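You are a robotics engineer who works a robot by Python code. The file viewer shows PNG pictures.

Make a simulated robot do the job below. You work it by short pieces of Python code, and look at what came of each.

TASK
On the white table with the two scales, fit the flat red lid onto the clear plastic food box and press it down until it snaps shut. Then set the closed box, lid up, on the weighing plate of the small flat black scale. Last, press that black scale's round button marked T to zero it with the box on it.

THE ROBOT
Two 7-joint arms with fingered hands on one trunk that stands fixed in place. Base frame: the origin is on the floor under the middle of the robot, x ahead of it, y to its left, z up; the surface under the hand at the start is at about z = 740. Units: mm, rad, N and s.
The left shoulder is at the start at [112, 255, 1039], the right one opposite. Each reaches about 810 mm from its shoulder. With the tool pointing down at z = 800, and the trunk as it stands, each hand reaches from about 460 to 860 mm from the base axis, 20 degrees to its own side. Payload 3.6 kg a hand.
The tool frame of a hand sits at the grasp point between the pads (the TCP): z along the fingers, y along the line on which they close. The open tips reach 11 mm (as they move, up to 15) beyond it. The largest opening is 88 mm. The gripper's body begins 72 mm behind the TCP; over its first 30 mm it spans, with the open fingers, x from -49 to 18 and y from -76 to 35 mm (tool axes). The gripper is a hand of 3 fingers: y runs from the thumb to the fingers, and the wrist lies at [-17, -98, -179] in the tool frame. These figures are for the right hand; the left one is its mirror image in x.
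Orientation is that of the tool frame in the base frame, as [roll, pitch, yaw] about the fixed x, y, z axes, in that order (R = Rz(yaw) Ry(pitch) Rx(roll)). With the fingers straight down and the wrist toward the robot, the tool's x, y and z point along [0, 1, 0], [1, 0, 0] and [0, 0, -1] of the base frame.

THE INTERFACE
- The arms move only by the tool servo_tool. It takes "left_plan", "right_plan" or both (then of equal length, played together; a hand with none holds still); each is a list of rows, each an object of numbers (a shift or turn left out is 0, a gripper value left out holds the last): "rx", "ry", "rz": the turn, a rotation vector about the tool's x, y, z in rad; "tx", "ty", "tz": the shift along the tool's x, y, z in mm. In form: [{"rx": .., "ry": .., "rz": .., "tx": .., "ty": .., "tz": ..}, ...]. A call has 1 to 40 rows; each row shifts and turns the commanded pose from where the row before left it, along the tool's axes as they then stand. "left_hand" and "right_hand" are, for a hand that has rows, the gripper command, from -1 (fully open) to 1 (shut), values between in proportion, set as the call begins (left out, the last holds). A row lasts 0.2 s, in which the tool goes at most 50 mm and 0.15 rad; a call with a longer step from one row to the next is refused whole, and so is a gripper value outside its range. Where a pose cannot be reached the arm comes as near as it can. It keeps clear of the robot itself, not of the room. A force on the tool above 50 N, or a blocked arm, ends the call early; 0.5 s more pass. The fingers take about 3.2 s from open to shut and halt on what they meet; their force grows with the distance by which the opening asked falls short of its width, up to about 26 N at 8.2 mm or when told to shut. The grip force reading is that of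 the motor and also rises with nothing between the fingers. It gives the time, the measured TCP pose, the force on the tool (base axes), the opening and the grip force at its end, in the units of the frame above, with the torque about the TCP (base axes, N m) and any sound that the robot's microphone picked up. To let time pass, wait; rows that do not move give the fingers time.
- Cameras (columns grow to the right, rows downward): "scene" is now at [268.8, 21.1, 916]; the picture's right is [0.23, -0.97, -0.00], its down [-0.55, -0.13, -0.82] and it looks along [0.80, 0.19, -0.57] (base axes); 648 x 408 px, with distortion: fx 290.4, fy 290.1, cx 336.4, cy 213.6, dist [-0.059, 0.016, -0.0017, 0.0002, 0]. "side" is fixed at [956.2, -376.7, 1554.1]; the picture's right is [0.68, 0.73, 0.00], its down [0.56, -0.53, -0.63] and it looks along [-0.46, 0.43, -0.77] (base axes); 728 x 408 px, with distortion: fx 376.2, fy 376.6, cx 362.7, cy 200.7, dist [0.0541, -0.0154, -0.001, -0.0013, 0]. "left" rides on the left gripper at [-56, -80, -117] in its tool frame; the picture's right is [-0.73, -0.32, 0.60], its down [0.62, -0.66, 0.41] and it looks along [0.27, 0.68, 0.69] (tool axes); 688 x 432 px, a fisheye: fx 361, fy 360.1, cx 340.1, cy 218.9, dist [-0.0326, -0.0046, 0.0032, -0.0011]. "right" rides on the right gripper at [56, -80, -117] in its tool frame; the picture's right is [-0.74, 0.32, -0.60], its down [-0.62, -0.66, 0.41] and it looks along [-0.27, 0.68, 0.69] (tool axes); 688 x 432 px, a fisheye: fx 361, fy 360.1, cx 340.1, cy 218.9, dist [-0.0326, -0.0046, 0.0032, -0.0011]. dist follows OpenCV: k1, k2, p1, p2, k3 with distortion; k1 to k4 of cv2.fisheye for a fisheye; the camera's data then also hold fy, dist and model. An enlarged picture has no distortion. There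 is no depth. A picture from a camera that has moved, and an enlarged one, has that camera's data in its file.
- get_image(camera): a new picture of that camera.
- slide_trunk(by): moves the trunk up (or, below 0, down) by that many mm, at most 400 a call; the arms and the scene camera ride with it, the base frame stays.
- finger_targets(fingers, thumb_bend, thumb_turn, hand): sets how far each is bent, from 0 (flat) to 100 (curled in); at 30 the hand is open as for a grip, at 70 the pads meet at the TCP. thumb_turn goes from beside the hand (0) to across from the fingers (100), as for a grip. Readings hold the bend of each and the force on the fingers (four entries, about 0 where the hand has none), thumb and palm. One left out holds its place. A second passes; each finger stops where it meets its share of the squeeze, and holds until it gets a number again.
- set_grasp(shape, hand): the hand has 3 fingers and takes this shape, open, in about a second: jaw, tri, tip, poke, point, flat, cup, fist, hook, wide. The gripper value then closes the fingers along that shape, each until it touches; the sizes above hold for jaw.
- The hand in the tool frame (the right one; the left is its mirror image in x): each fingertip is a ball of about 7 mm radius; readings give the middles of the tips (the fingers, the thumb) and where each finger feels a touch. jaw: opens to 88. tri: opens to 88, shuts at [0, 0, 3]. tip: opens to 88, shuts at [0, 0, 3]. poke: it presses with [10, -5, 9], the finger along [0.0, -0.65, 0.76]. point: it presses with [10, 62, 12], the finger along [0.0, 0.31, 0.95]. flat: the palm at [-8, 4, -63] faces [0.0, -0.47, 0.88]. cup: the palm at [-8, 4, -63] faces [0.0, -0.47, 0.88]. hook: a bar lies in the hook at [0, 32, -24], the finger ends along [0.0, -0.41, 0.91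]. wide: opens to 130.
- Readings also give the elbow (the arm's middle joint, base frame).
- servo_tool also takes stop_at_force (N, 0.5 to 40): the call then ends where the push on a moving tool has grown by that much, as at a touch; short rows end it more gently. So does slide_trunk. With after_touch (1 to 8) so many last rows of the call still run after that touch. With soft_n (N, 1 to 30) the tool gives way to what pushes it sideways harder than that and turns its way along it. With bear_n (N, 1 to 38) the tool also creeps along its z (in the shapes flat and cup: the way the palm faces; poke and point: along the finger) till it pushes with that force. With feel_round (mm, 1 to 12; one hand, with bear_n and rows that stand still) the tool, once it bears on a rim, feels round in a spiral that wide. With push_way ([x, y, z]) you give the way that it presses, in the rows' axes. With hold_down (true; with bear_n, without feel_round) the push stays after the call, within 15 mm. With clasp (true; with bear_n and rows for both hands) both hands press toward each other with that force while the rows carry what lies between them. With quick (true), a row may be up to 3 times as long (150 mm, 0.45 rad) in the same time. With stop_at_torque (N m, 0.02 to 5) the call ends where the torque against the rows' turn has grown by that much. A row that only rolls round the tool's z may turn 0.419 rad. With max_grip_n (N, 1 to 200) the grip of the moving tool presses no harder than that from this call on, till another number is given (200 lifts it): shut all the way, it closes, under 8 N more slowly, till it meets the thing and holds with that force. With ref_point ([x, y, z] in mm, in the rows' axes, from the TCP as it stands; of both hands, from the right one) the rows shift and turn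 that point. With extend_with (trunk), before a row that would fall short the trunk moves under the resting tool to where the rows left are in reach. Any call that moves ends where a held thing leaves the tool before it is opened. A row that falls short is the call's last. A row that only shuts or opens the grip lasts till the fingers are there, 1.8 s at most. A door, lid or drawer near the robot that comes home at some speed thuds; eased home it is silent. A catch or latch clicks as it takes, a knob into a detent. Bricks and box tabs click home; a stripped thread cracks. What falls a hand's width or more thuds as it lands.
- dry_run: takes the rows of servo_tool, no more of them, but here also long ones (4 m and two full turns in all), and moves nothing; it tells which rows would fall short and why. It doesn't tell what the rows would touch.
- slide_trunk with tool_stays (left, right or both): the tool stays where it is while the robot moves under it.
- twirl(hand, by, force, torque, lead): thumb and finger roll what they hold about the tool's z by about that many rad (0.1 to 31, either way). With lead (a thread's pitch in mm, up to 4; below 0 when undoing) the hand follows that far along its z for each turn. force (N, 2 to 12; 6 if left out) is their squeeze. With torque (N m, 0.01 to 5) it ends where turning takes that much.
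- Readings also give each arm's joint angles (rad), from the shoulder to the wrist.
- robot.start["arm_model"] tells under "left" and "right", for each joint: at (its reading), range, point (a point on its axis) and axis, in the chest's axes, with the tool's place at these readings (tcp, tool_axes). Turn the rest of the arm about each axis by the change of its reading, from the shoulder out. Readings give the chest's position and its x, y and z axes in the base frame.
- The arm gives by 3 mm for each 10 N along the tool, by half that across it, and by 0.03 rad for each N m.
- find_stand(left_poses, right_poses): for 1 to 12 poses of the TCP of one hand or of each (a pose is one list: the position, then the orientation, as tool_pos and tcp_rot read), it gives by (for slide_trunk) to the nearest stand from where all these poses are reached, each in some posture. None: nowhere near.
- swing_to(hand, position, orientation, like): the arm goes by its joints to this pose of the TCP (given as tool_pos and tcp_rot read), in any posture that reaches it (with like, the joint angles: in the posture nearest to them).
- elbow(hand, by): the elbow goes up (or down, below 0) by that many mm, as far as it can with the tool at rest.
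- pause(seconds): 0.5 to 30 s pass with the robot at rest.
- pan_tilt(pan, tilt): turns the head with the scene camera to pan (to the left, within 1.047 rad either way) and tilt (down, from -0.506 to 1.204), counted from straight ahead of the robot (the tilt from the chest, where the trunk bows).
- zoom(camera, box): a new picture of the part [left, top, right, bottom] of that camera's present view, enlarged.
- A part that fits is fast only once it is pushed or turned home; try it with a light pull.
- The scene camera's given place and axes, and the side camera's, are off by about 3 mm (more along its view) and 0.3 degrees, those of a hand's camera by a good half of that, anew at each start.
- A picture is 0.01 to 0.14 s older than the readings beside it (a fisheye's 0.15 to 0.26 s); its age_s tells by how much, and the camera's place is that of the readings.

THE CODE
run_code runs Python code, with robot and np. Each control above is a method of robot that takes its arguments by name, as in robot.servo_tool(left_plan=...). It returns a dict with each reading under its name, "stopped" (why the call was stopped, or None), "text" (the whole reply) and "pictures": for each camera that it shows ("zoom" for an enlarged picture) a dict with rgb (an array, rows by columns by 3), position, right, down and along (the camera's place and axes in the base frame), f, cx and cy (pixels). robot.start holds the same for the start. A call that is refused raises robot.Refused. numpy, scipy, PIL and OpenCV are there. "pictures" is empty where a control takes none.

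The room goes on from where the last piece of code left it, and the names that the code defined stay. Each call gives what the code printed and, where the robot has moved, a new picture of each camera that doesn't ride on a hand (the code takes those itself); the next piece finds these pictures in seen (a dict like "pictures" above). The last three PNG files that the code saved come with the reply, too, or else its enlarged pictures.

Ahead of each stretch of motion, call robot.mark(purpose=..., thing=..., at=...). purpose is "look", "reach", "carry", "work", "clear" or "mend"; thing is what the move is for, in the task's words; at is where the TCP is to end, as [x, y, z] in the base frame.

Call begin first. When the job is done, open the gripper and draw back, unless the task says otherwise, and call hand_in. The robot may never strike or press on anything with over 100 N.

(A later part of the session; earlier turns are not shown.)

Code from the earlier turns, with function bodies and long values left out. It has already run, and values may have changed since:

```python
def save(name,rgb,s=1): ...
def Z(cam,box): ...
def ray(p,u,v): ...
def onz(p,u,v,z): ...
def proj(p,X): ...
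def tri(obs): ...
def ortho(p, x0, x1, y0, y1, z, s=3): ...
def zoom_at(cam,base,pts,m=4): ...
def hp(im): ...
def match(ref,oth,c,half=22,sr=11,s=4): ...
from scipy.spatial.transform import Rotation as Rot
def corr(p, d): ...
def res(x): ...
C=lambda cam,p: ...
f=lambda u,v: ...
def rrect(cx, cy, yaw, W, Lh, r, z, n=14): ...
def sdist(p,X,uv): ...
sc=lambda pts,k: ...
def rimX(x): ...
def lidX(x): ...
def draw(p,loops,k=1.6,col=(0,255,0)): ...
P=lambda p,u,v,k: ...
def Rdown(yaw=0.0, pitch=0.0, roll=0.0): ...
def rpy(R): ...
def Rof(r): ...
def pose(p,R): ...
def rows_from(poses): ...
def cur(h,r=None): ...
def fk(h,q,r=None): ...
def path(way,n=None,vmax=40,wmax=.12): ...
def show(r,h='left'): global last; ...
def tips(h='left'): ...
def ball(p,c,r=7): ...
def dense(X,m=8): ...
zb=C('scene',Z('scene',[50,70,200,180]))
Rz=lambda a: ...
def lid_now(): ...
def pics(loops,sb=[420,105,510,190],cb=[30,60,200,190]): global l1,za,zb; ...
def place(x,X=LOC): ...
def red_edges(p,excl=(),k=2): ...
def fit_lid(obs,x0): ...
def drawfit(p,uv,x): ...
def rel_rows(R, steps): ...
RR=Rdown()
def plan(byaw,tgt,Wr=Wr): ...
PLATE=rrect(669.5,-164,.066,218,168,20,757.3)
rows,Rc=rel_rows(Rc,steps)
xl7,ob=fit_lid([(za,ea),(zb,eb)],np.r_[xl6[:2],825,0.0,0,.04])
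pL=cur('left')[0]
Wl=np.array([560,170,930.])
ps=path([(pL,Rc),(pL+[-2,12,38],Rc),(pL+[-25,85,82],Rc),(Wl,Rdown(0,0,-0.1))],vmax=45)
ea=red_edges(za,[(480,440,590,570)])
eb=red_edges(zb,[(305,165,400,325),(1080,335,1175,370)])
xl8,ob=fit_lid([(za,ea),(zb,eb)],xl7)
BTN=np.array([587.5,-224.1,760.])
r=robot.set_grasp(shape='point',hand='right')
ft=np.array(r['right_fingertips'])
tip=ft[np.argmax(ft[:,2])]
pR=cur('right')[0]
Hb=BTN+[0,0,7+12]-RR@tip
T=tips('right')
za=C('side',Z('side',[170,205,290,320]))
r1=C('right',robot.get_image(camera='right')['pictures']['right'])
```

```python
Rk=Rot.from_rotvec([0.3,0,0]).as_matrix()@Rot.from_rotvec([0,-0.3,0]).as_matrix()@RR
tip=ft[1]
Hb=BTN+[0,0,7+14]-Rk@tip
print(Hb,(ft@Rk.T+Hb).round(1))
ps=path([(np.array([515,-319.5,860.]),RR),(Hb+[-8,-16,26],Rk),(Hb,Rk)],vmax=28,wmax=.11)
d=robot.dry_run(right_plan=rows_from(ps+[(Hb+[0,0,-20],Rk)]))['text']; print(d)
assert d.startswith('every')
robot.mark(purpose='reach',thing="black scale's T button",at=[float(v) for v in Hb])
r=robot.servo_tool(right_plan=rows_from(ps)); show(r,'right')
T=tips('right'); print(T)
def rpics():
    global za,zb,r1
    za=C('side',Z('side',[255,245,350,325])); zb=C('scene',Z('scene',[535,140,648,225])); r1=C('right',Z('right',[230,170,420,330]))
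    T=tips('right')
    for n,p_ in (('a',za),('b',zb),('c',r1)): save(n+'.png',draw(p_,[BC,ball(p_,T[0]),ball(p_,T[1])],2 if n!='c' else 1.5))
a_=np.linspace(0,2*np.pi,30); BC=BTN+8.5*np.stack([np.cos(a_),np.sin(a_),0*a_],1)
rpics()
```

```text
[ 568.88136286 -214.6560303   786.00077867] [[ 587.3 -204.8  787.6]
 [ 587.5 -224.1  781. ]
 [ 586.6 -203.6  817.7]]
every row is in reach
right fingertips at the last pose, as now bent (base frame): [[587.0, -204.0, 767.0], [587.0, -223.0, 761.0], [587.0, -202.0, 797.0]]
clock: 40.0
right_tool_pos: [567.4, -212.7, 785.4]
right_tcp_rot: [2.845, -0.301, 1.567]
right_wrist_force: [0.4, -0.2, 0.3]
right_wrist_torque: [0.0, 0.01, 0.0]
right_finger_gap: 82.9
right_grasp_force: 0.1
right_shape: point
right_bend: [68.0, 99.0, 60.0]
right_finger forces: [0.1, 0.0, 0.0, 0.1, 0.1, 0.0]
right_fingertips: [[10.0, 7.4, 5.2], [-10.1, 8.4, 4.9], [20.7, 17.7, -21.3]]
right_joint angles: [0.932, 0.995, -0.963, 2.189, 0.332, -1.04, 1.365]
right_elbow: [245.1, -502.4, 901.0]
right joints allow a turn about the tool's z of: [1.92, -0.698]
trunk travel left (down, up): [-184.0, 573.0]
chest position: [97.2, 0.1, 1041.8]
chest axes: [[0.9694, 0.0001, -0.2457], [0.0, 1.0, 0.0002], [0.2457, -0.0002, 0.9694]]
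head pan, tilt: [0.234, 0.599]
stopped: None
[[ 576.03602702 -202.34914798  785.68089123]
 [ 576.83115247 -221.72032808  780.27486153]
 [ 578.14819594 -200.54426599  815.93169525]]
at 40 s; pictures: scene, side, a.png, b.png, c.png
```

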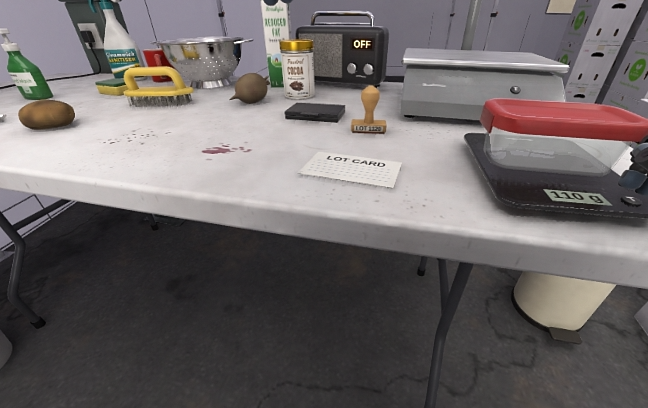

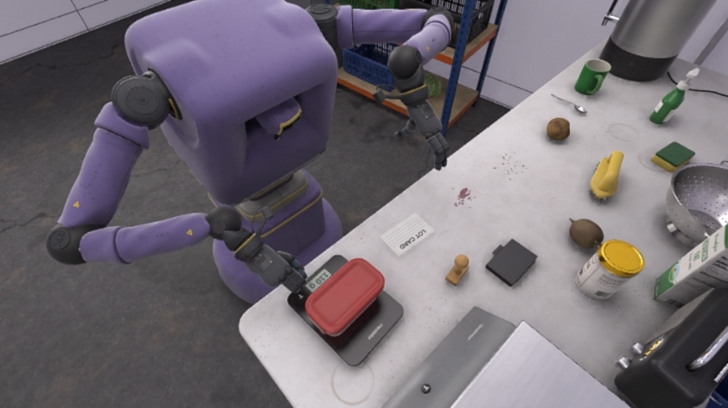

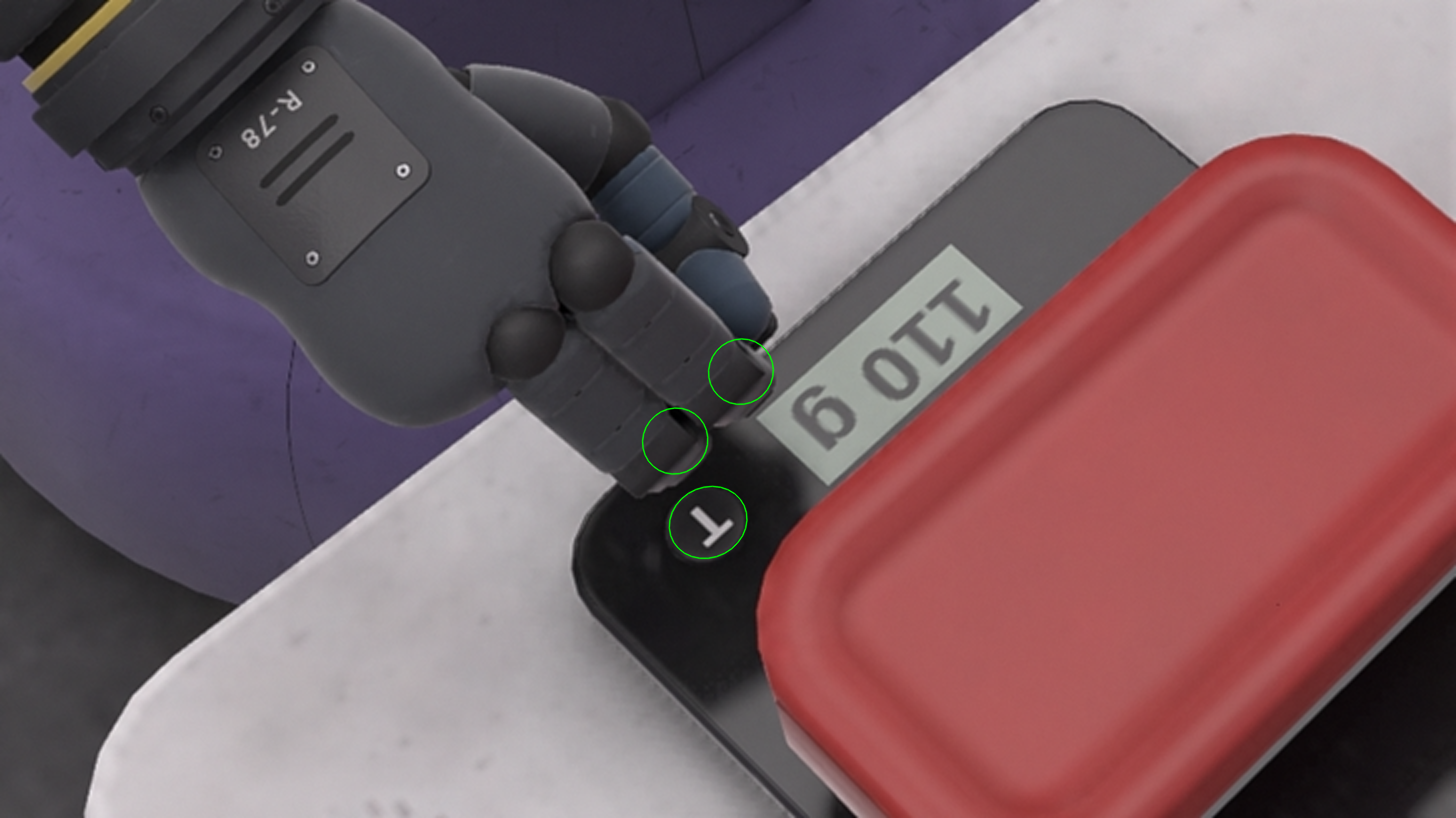

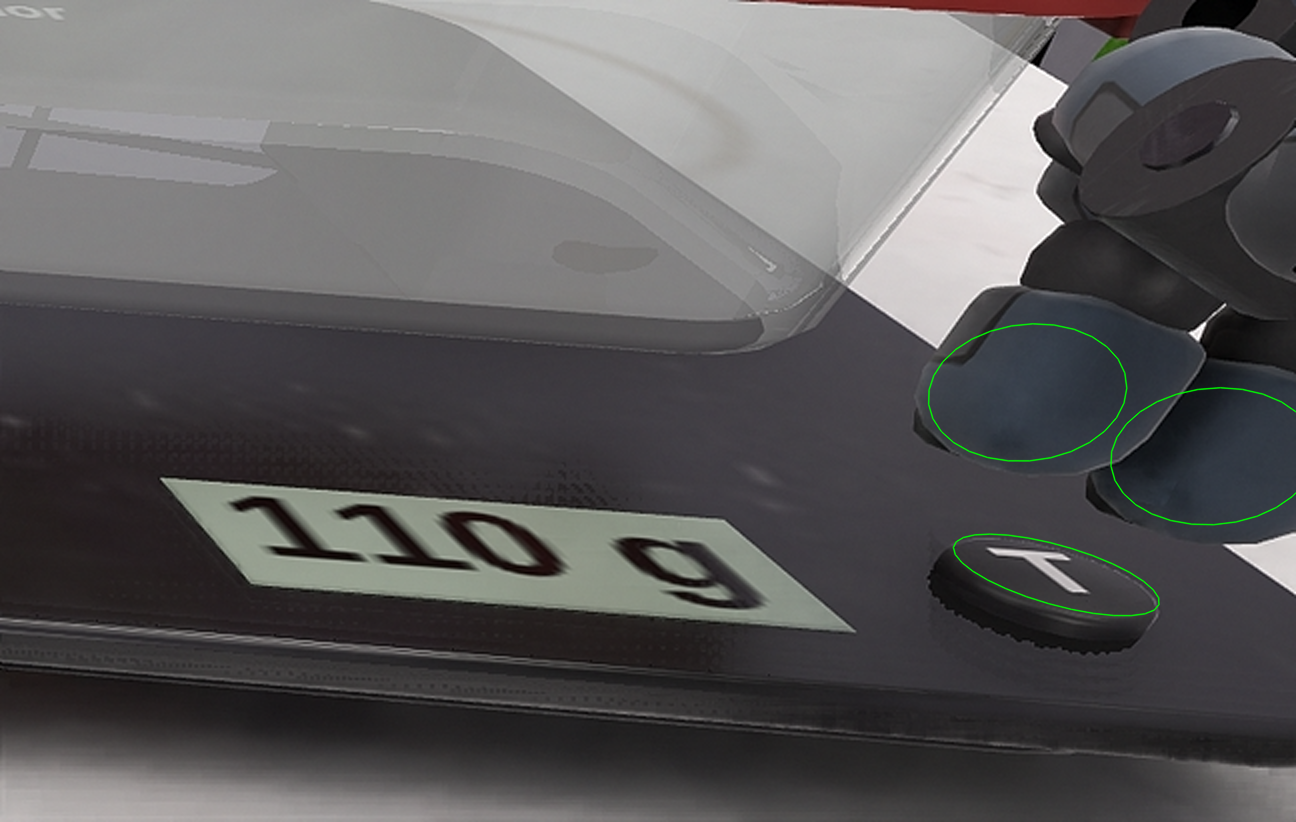

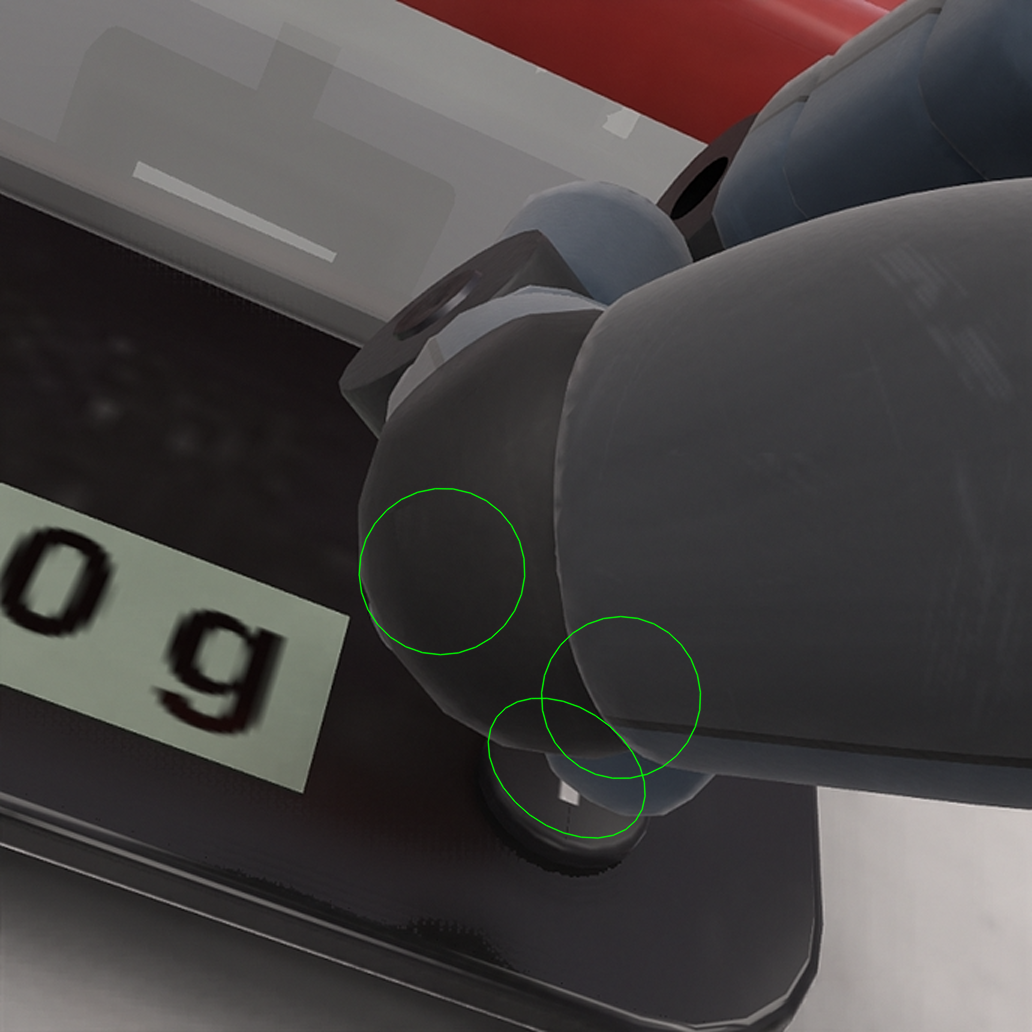

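```python
r=robot.pause(seconds=0.5); show(r,'right'); print(tips('right'))
zb_old=zb; r1_old=r1
rpics()
print(np.abs(zb['rgb'].astype(float)-zb_old['rgb']).mean(),np.abs(r1['rgb'].astype(float)-r1_old['rgb']).mean())
l2=C('left',Z('left',[600,60,688,200])); T=tips('right')
save('a.png',draw(l2,[BC,ball(l2,T[0]),ball(l2,T[1])],1.2))
```

```text
clock: 40.5
right_tool_pos: [567.4, -212.8, 785.3]
right_tcp_rot: [2.844, -0.3, 1.566]
right_wrist_force: [0.3, 0.9, -0.5]
right_mean force: [-0.12, -0.01, -0.12]
right_wrist_torque: [0.02, -0.01, -0.07]
right_finger_gap: 82.9
right_grasp_force: 0.0
right_shape: point
right_bend: [68.0, 100.0, 60.0]
right_finger forces: [0.0, 0.0, 0.1, 0.0, 0.0, 0.1]
right_fingertips: [[10.0, 7.4, 5.2], [-10.1, 8.4, 4.9], [21.8, 17.9, -22.2]]
right_joint angles: [0.932, 0.995, -0.963, 2.189, 0.332, -1.04, 1.365]
right_elbow: [245.1, -502.4, 901.0]
trunk travel left (down, up): [-184.0, 573.0]
chest position: [97.2, 0.1, 1041.8]
chest axes: [[0.9693, 0.0, -0.2457], [0.0, 1.0, 0.0002], [0.2457, -0.0002, 0.9693]]
head pan, tilt: [0.234, 0.599]
stopped: None
[[ 576.04916856 -202.46006782  785.57872159]
 [ 576.82431574 -221.83768348  780.19289219]
 [ 578.06597932 -199.84792956  817.03280253]]
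1.3993446677280146 5.996660638633496
at 41 s; pictures: scene, side, b.png, c.png, a.png
```

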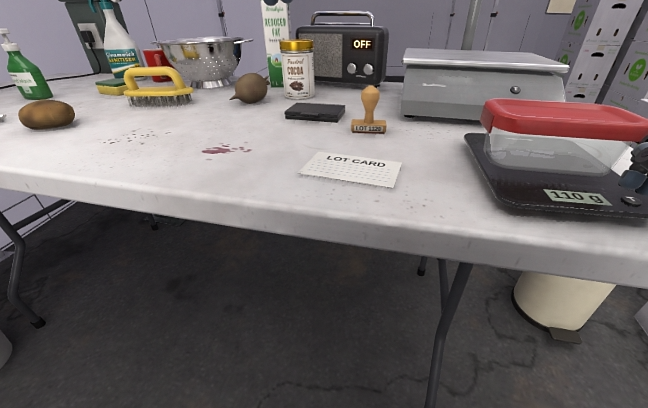

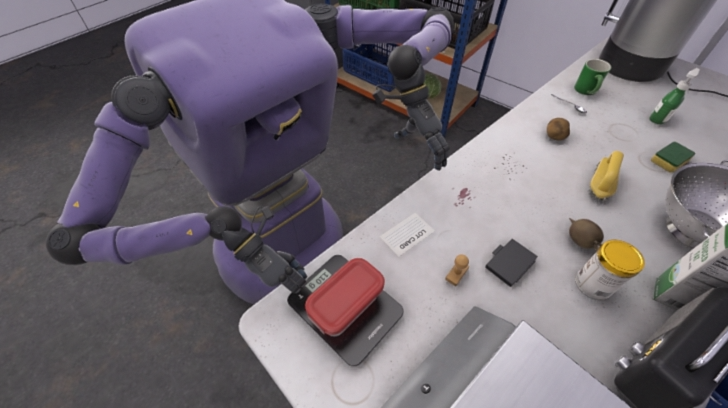

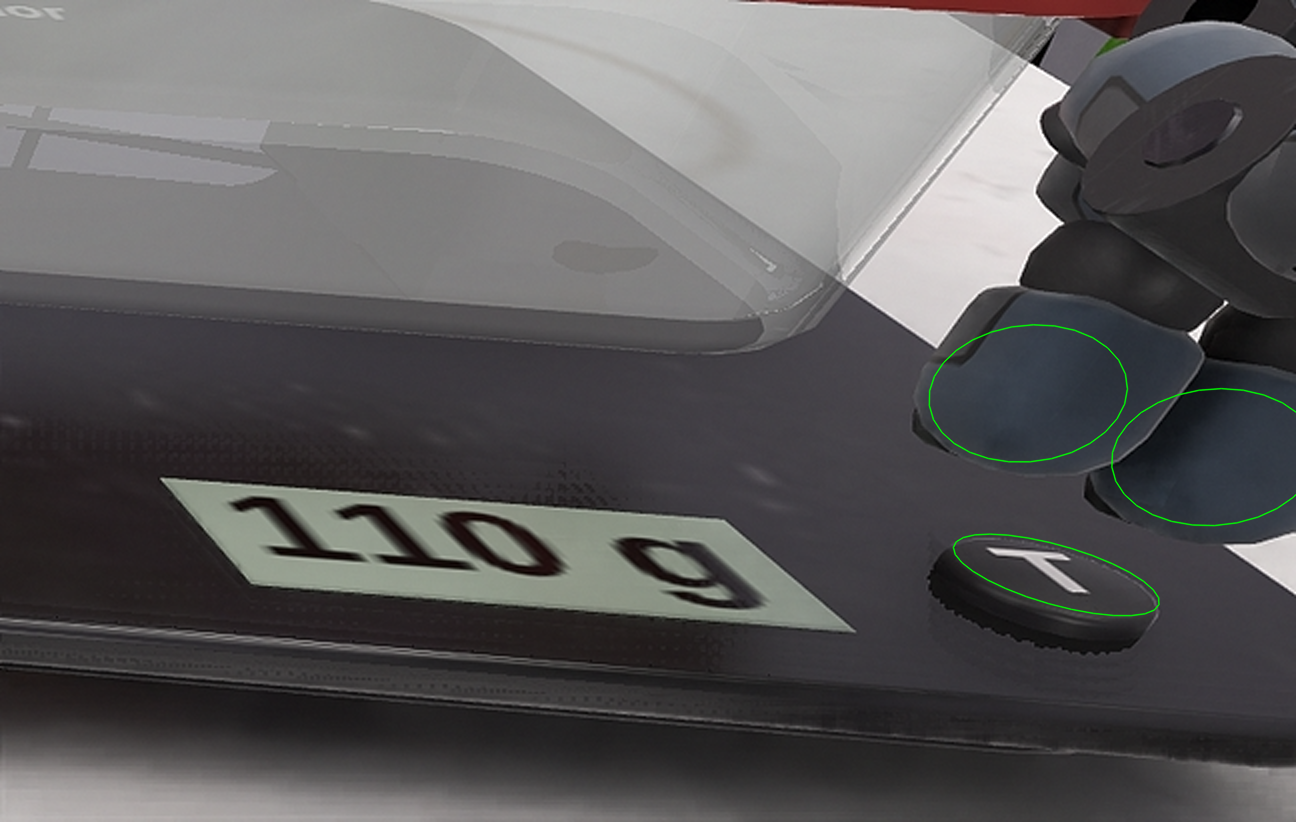

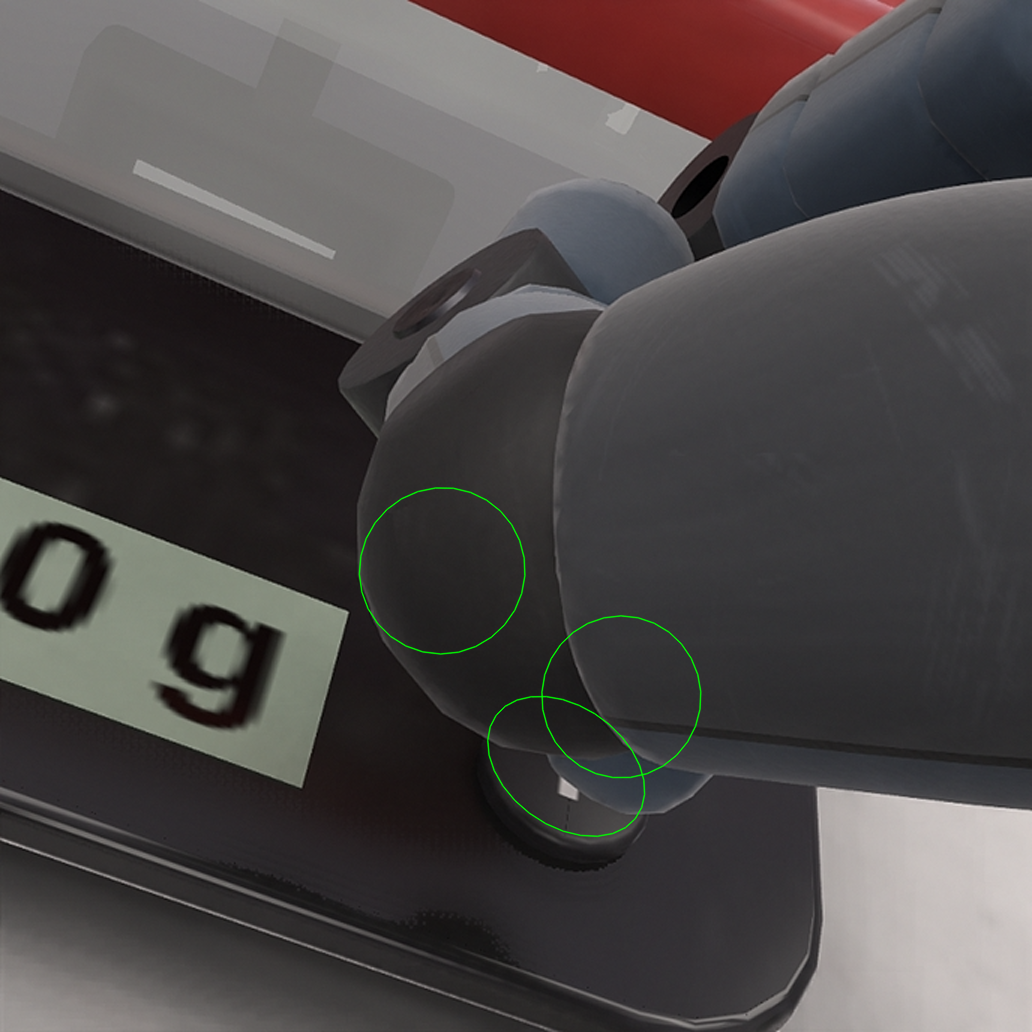

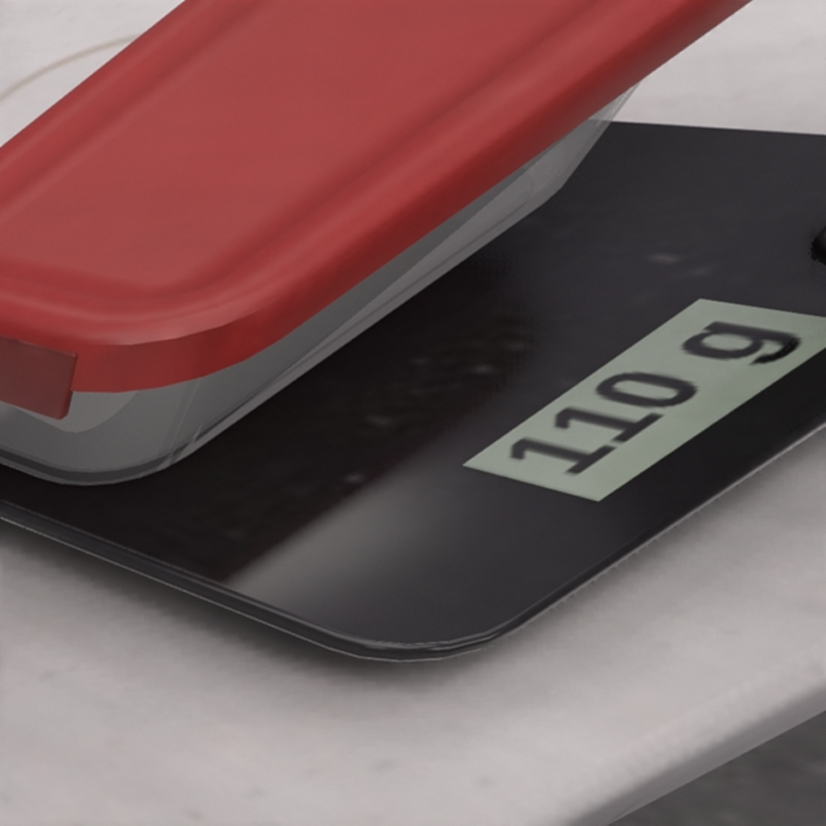

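```python
pR=cur('right')[0]
robot.mark(purpose='work',thing="black scale's T button",at=[float(v) for v in pR+[11,-0.8,-14]])
z0=[0,0,0]
steps=[([4,-0.3,-1.5],z0),([4.5,-0.3,-2.5],z0),([2.5,-0.2,-3],z0),([0,0,-2.5],z0)]+[([0,0,-1.1],z0)]*11+[([0,0,5],z0),([-1,-1,8],z0),([-2,-2,7],z0)]
rows,_=rel_rows(Rk,steps)
r=robot.servo_tool(right_plan=rows,stop_at_force=5,after_touch=3); show(r,'right'); print(tips('right'))
rpics()
```

```text
clock: 44.5
right_tool_pos: [577.4, -217.9, 792.9]
right_tcp_rot: [2.844, -0.301, 1.568]
right_wrist_force: [0.6, 0.0, -0.9]
right_wrist_torque: [0.02, -0.04, 0.02]
right_finger_gap: 82.9
right_grasp_force: 0.1
right_shape: point
right_bend: [70.0, 99.0, 62.0]
right_finger forces: [0.0, 0.0, 0.0, 0.0, 0.1, 0.1]
right_fingertips: [[10.6, 5.8, 4.0], [-9.5, 6.5, 5.3], [21.4, 18.3, -23.4]]
right_joint angles: [0.972, 1.0, -0.974, 2.162, 0.368, -1.028, 1.349]
right_elbow: [247.9, -500.8, 907.6]
right joints allow a turn about the tool's z of: [1.92, -0.698]
a touch in row 12; it went on from row 16
trunk travel left (down, up): [-184.0, 573.0]
chest position: [97.0, 0.1, 1042.2]
chest axes: [[0.9695, 0.0001, -0.2452], [0.0, 1.0, 0.0002], [0.2452, -0.0002, 0.9695]]
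head pan, tilt: [0.234, 0.599]
heard: click
stopped: None
[[ 584.14798251 -207.1658307   794.01460373]
 [ 585.1455765  -226.05738367  787.06449349]
 [ 588.06840301 -205.71536695  825.73488838]]
at 45 s; pictures: scene, side, a.png, b.png, c.png
```

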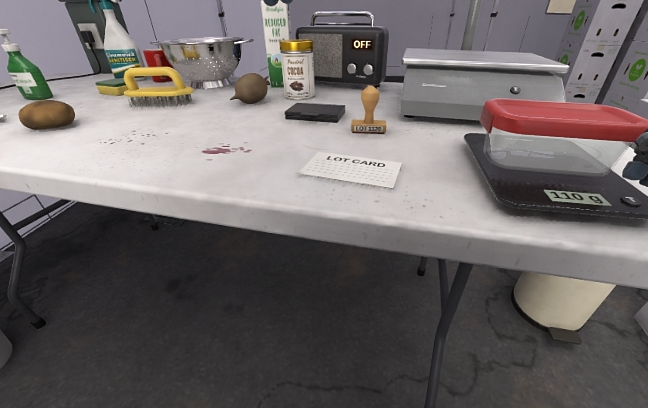

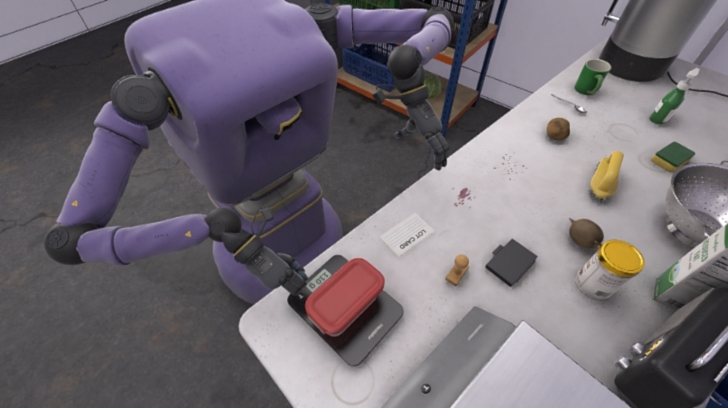

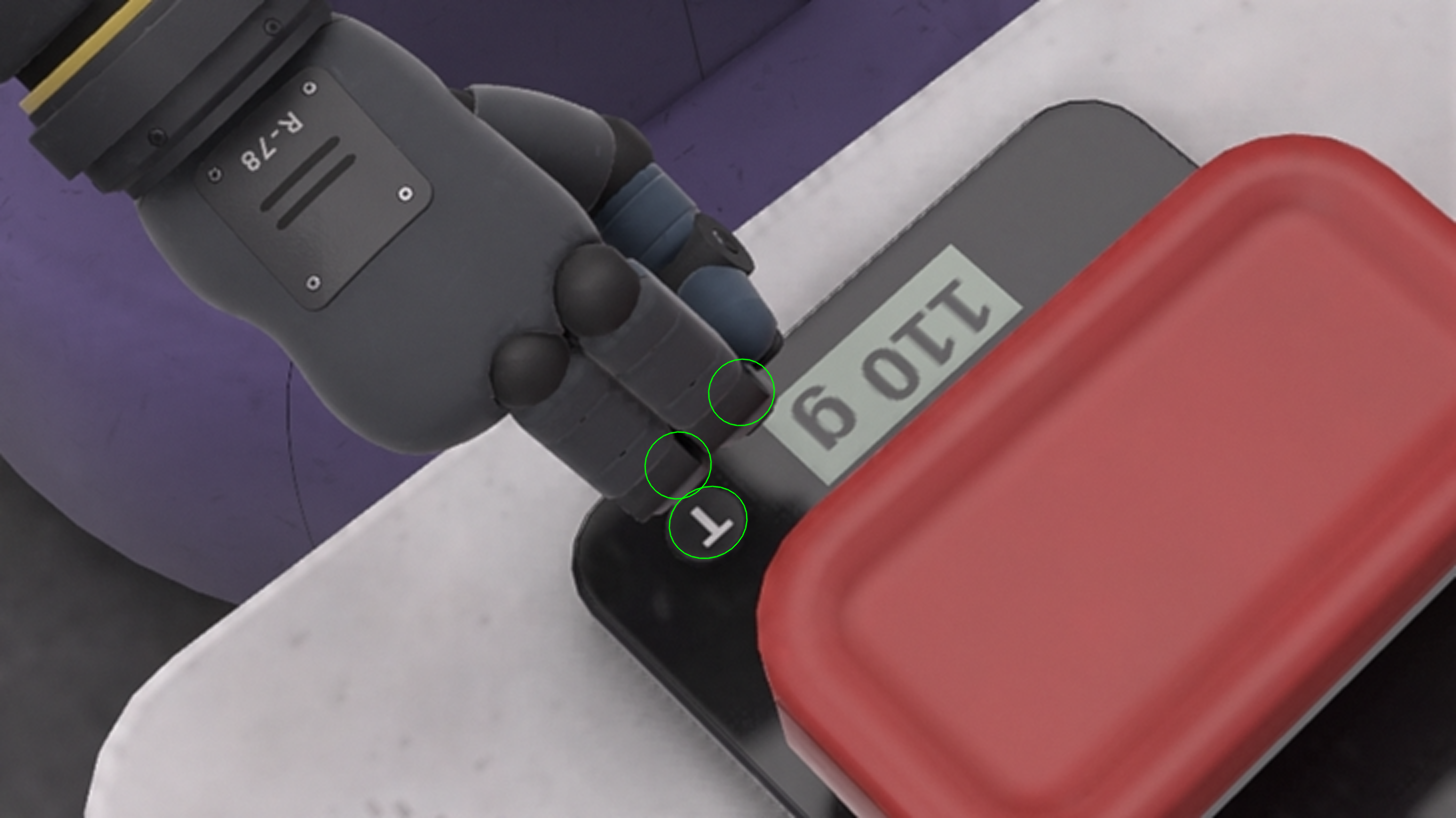

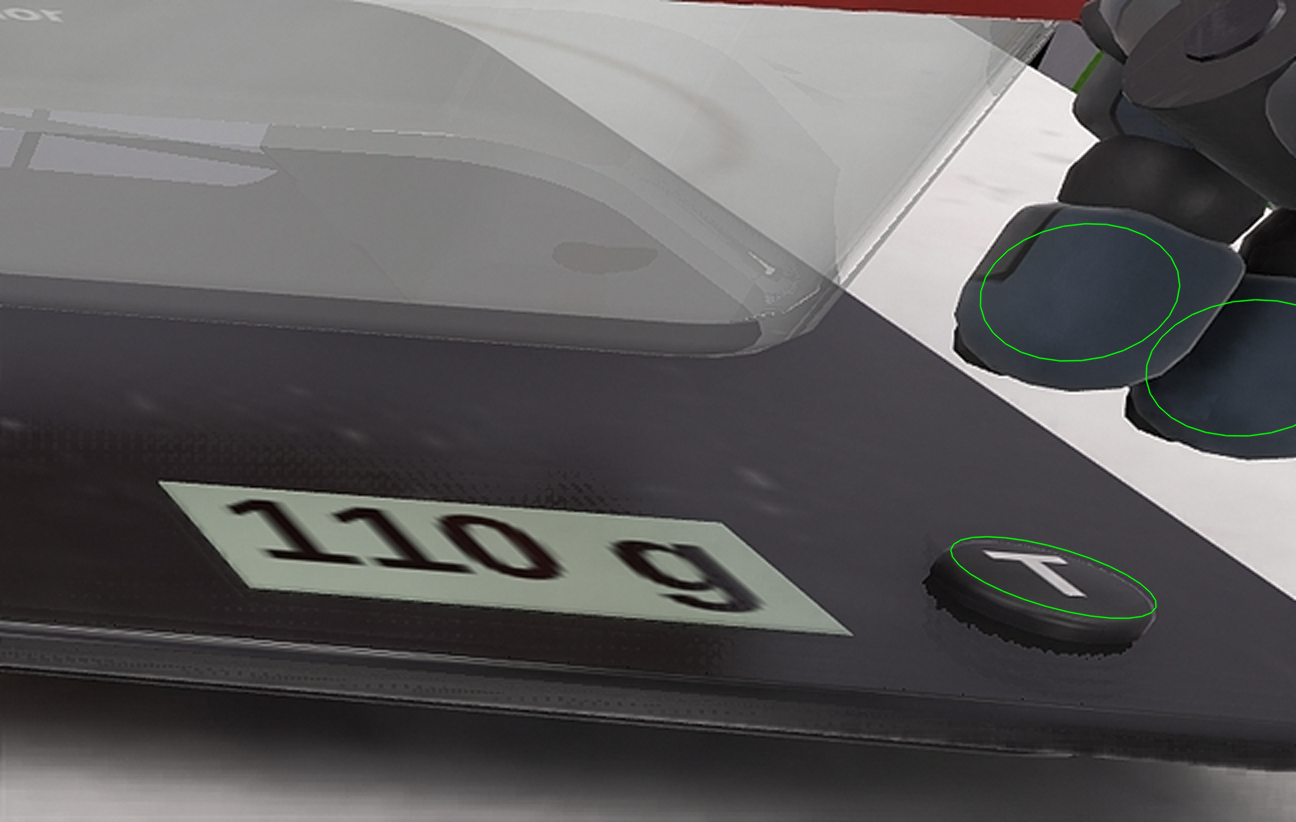

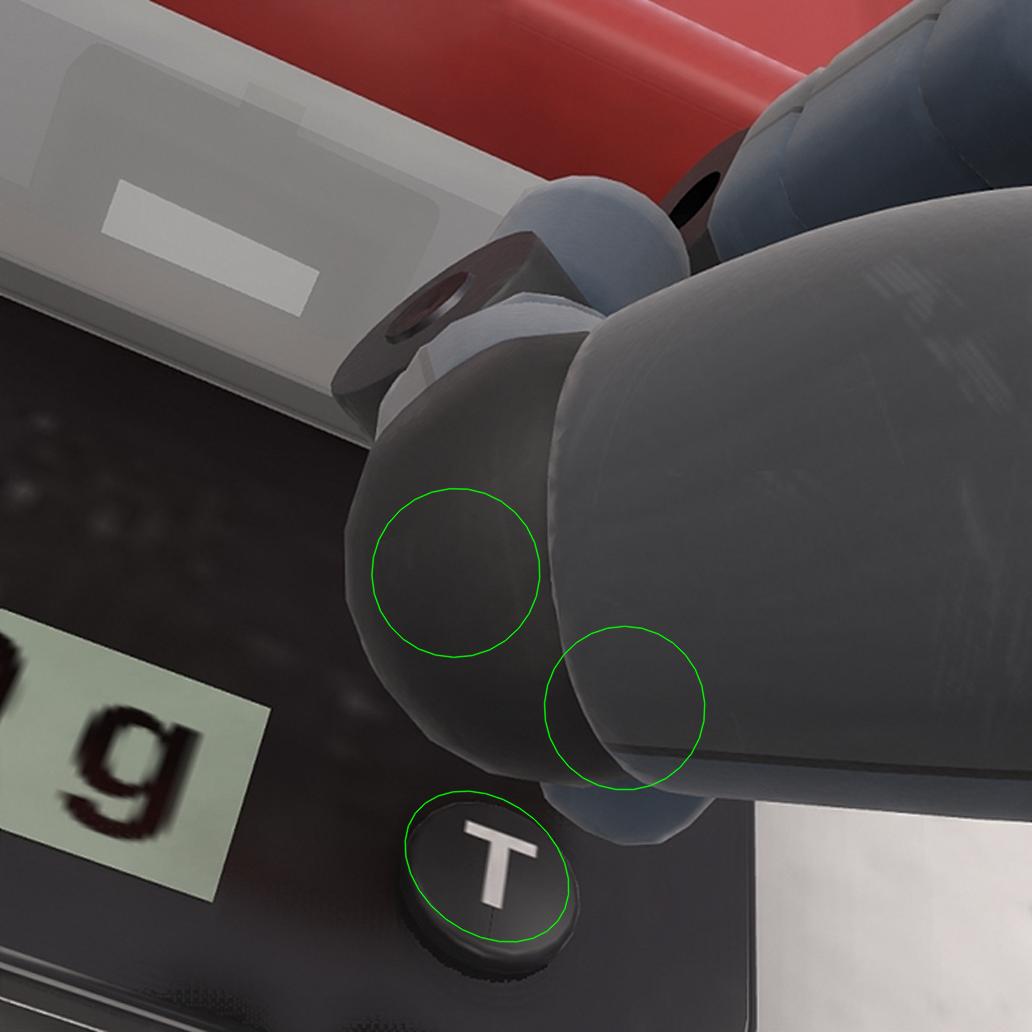

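```python
r=robot.pause(seconds=1.5); last=r; print(r['clock'],[l for l in r['text'].split('\n') if 'heard' in l])
zb=C('scene',Z('scene',[440,70,648,235])); save('b.png',zb['rgb'],1.5)
```

```text
46.0 []
at 46 s; pictures: scene, side, b.png
```

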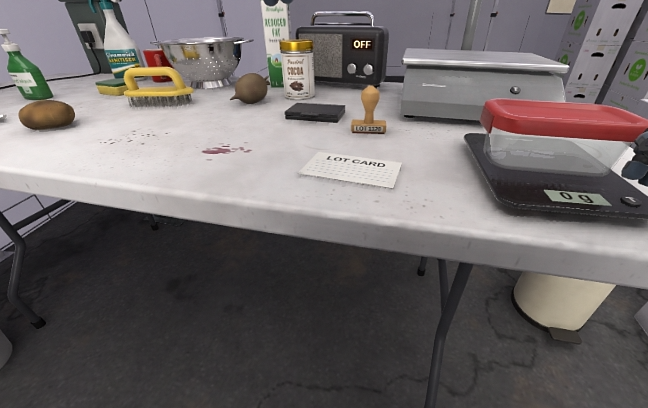

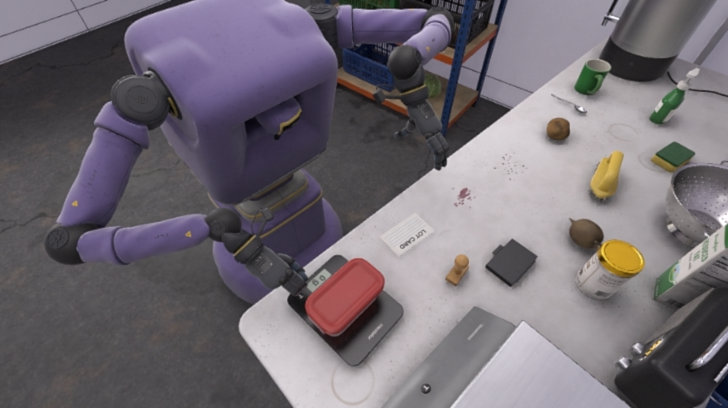

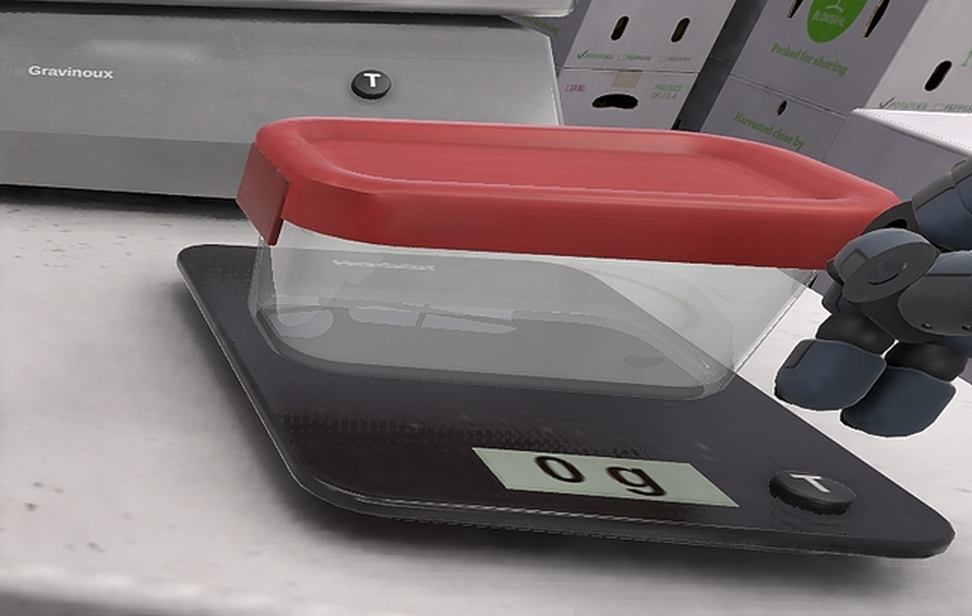

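```python
pR=cur('right')[0]; We=np.array([510,-290,915.])
robot.mark(purpose='clear',thing="black scale's T button",at=[float(v) for v in We])
ps=path([(pR,Rk),(pR+[-25,-20,35],Rk),(We,RR)],vmax=38)
d=robot.dry_run(right_plan=rows_from(ps))['text']; print(d); assert d.startswith('every')
r=robot.servo_tool(right_plan=rows_from(ps))
r=robot.set_grasp(shape='jaw',hand='right'); show(r,'right')
za=C('side',Z('side',[270,235,430,380])); zb=C('scene',Z('scene',[440,70,648,235]))
xl9,ob=fit_lid([(za,red_edges(za,[(480,440,590,570)])),(zb,red_edges(zb,[(305,165,400,325),(1080,335,1175,370)]))],xl8)
save('a.png',za['rgb'],1.5); save('b.png',zb['rgb'],1.5)
```

```text
every row is in reach
right fingertips at the last pose, as now bent (base frame): [[518.0, -280.0, 910.0], [518.0, -300.0, 910.0], [529.0, -269.0, 938.0]]
clock: 49.4
right_tool_pos: [511.2, -287.8, 913.1]
right_tcp_rot: [-3.137, 0.002, 1.568]
right_wrist_force: [0.8, -0.8, 0.5]
right_wrist_torque: [-0.01, 0.01, 0.02]
right_finger_gap: 81.6
right_grasp_force: 0.1
right_shape: jaw
right_bend: [30.0, 37.0, 93.0]
right_finger forces: [0.0, 0.1, 0.0, 0.0, 0.0, 0.1]
right_fingertips: [[9.7, 51.0, 4.7], [-9.7, 50.9, 5.7], [5.8, -51.1, 0.9]]
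right_joint angles: [1.379, 1.136, -0.845, 2.271, 1.082, -1.593, 0.97]
right_elbow: [257.9, -527.9, 992.2]
trunk travel left (down, up): [-184.0, 573.0]
chest position: [97.0, 0.0, 1042.2]
chest axes: [[0.9695, 0.0001, -0.2452], [0.0, 1.0, 0.0003], [0.2452, -0.0003, 0.9695]]
head pan, tilt: [0.234, 0.599]
stopped: None
lid [ 674.53 -162.43  825.26] [0.0012 0.0051 0.0498] [322, 519] 0.187
at 50 s; pictures: scene, side, a.png, b.png
```

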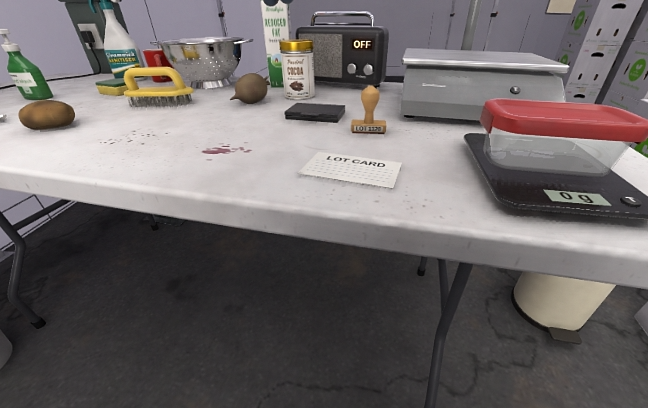

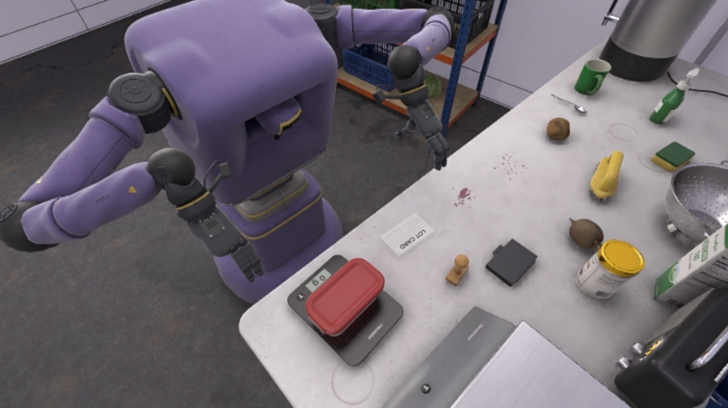

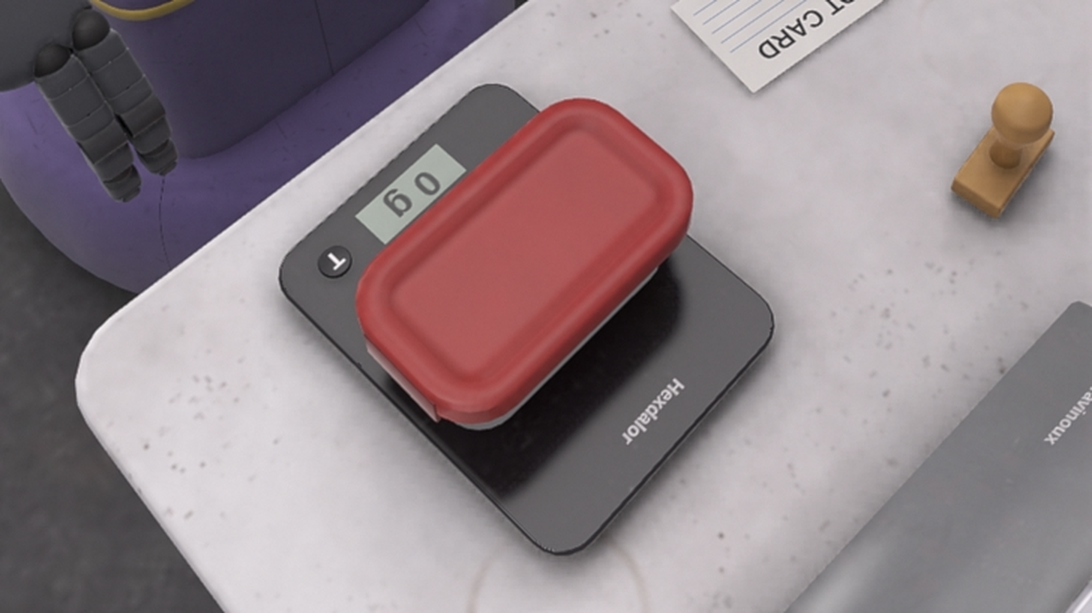

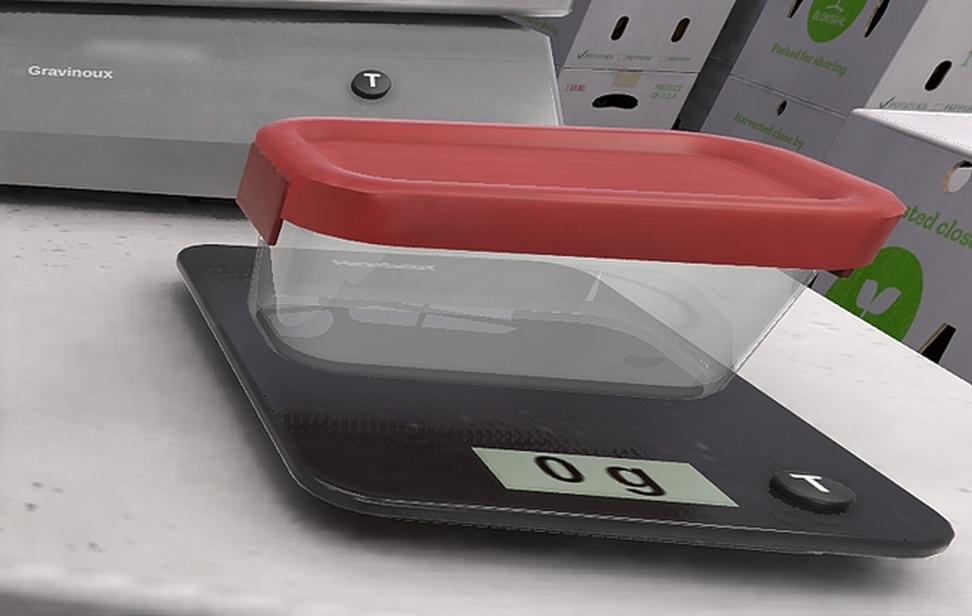

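Request:
hand_in()

```text
Handed in.
```

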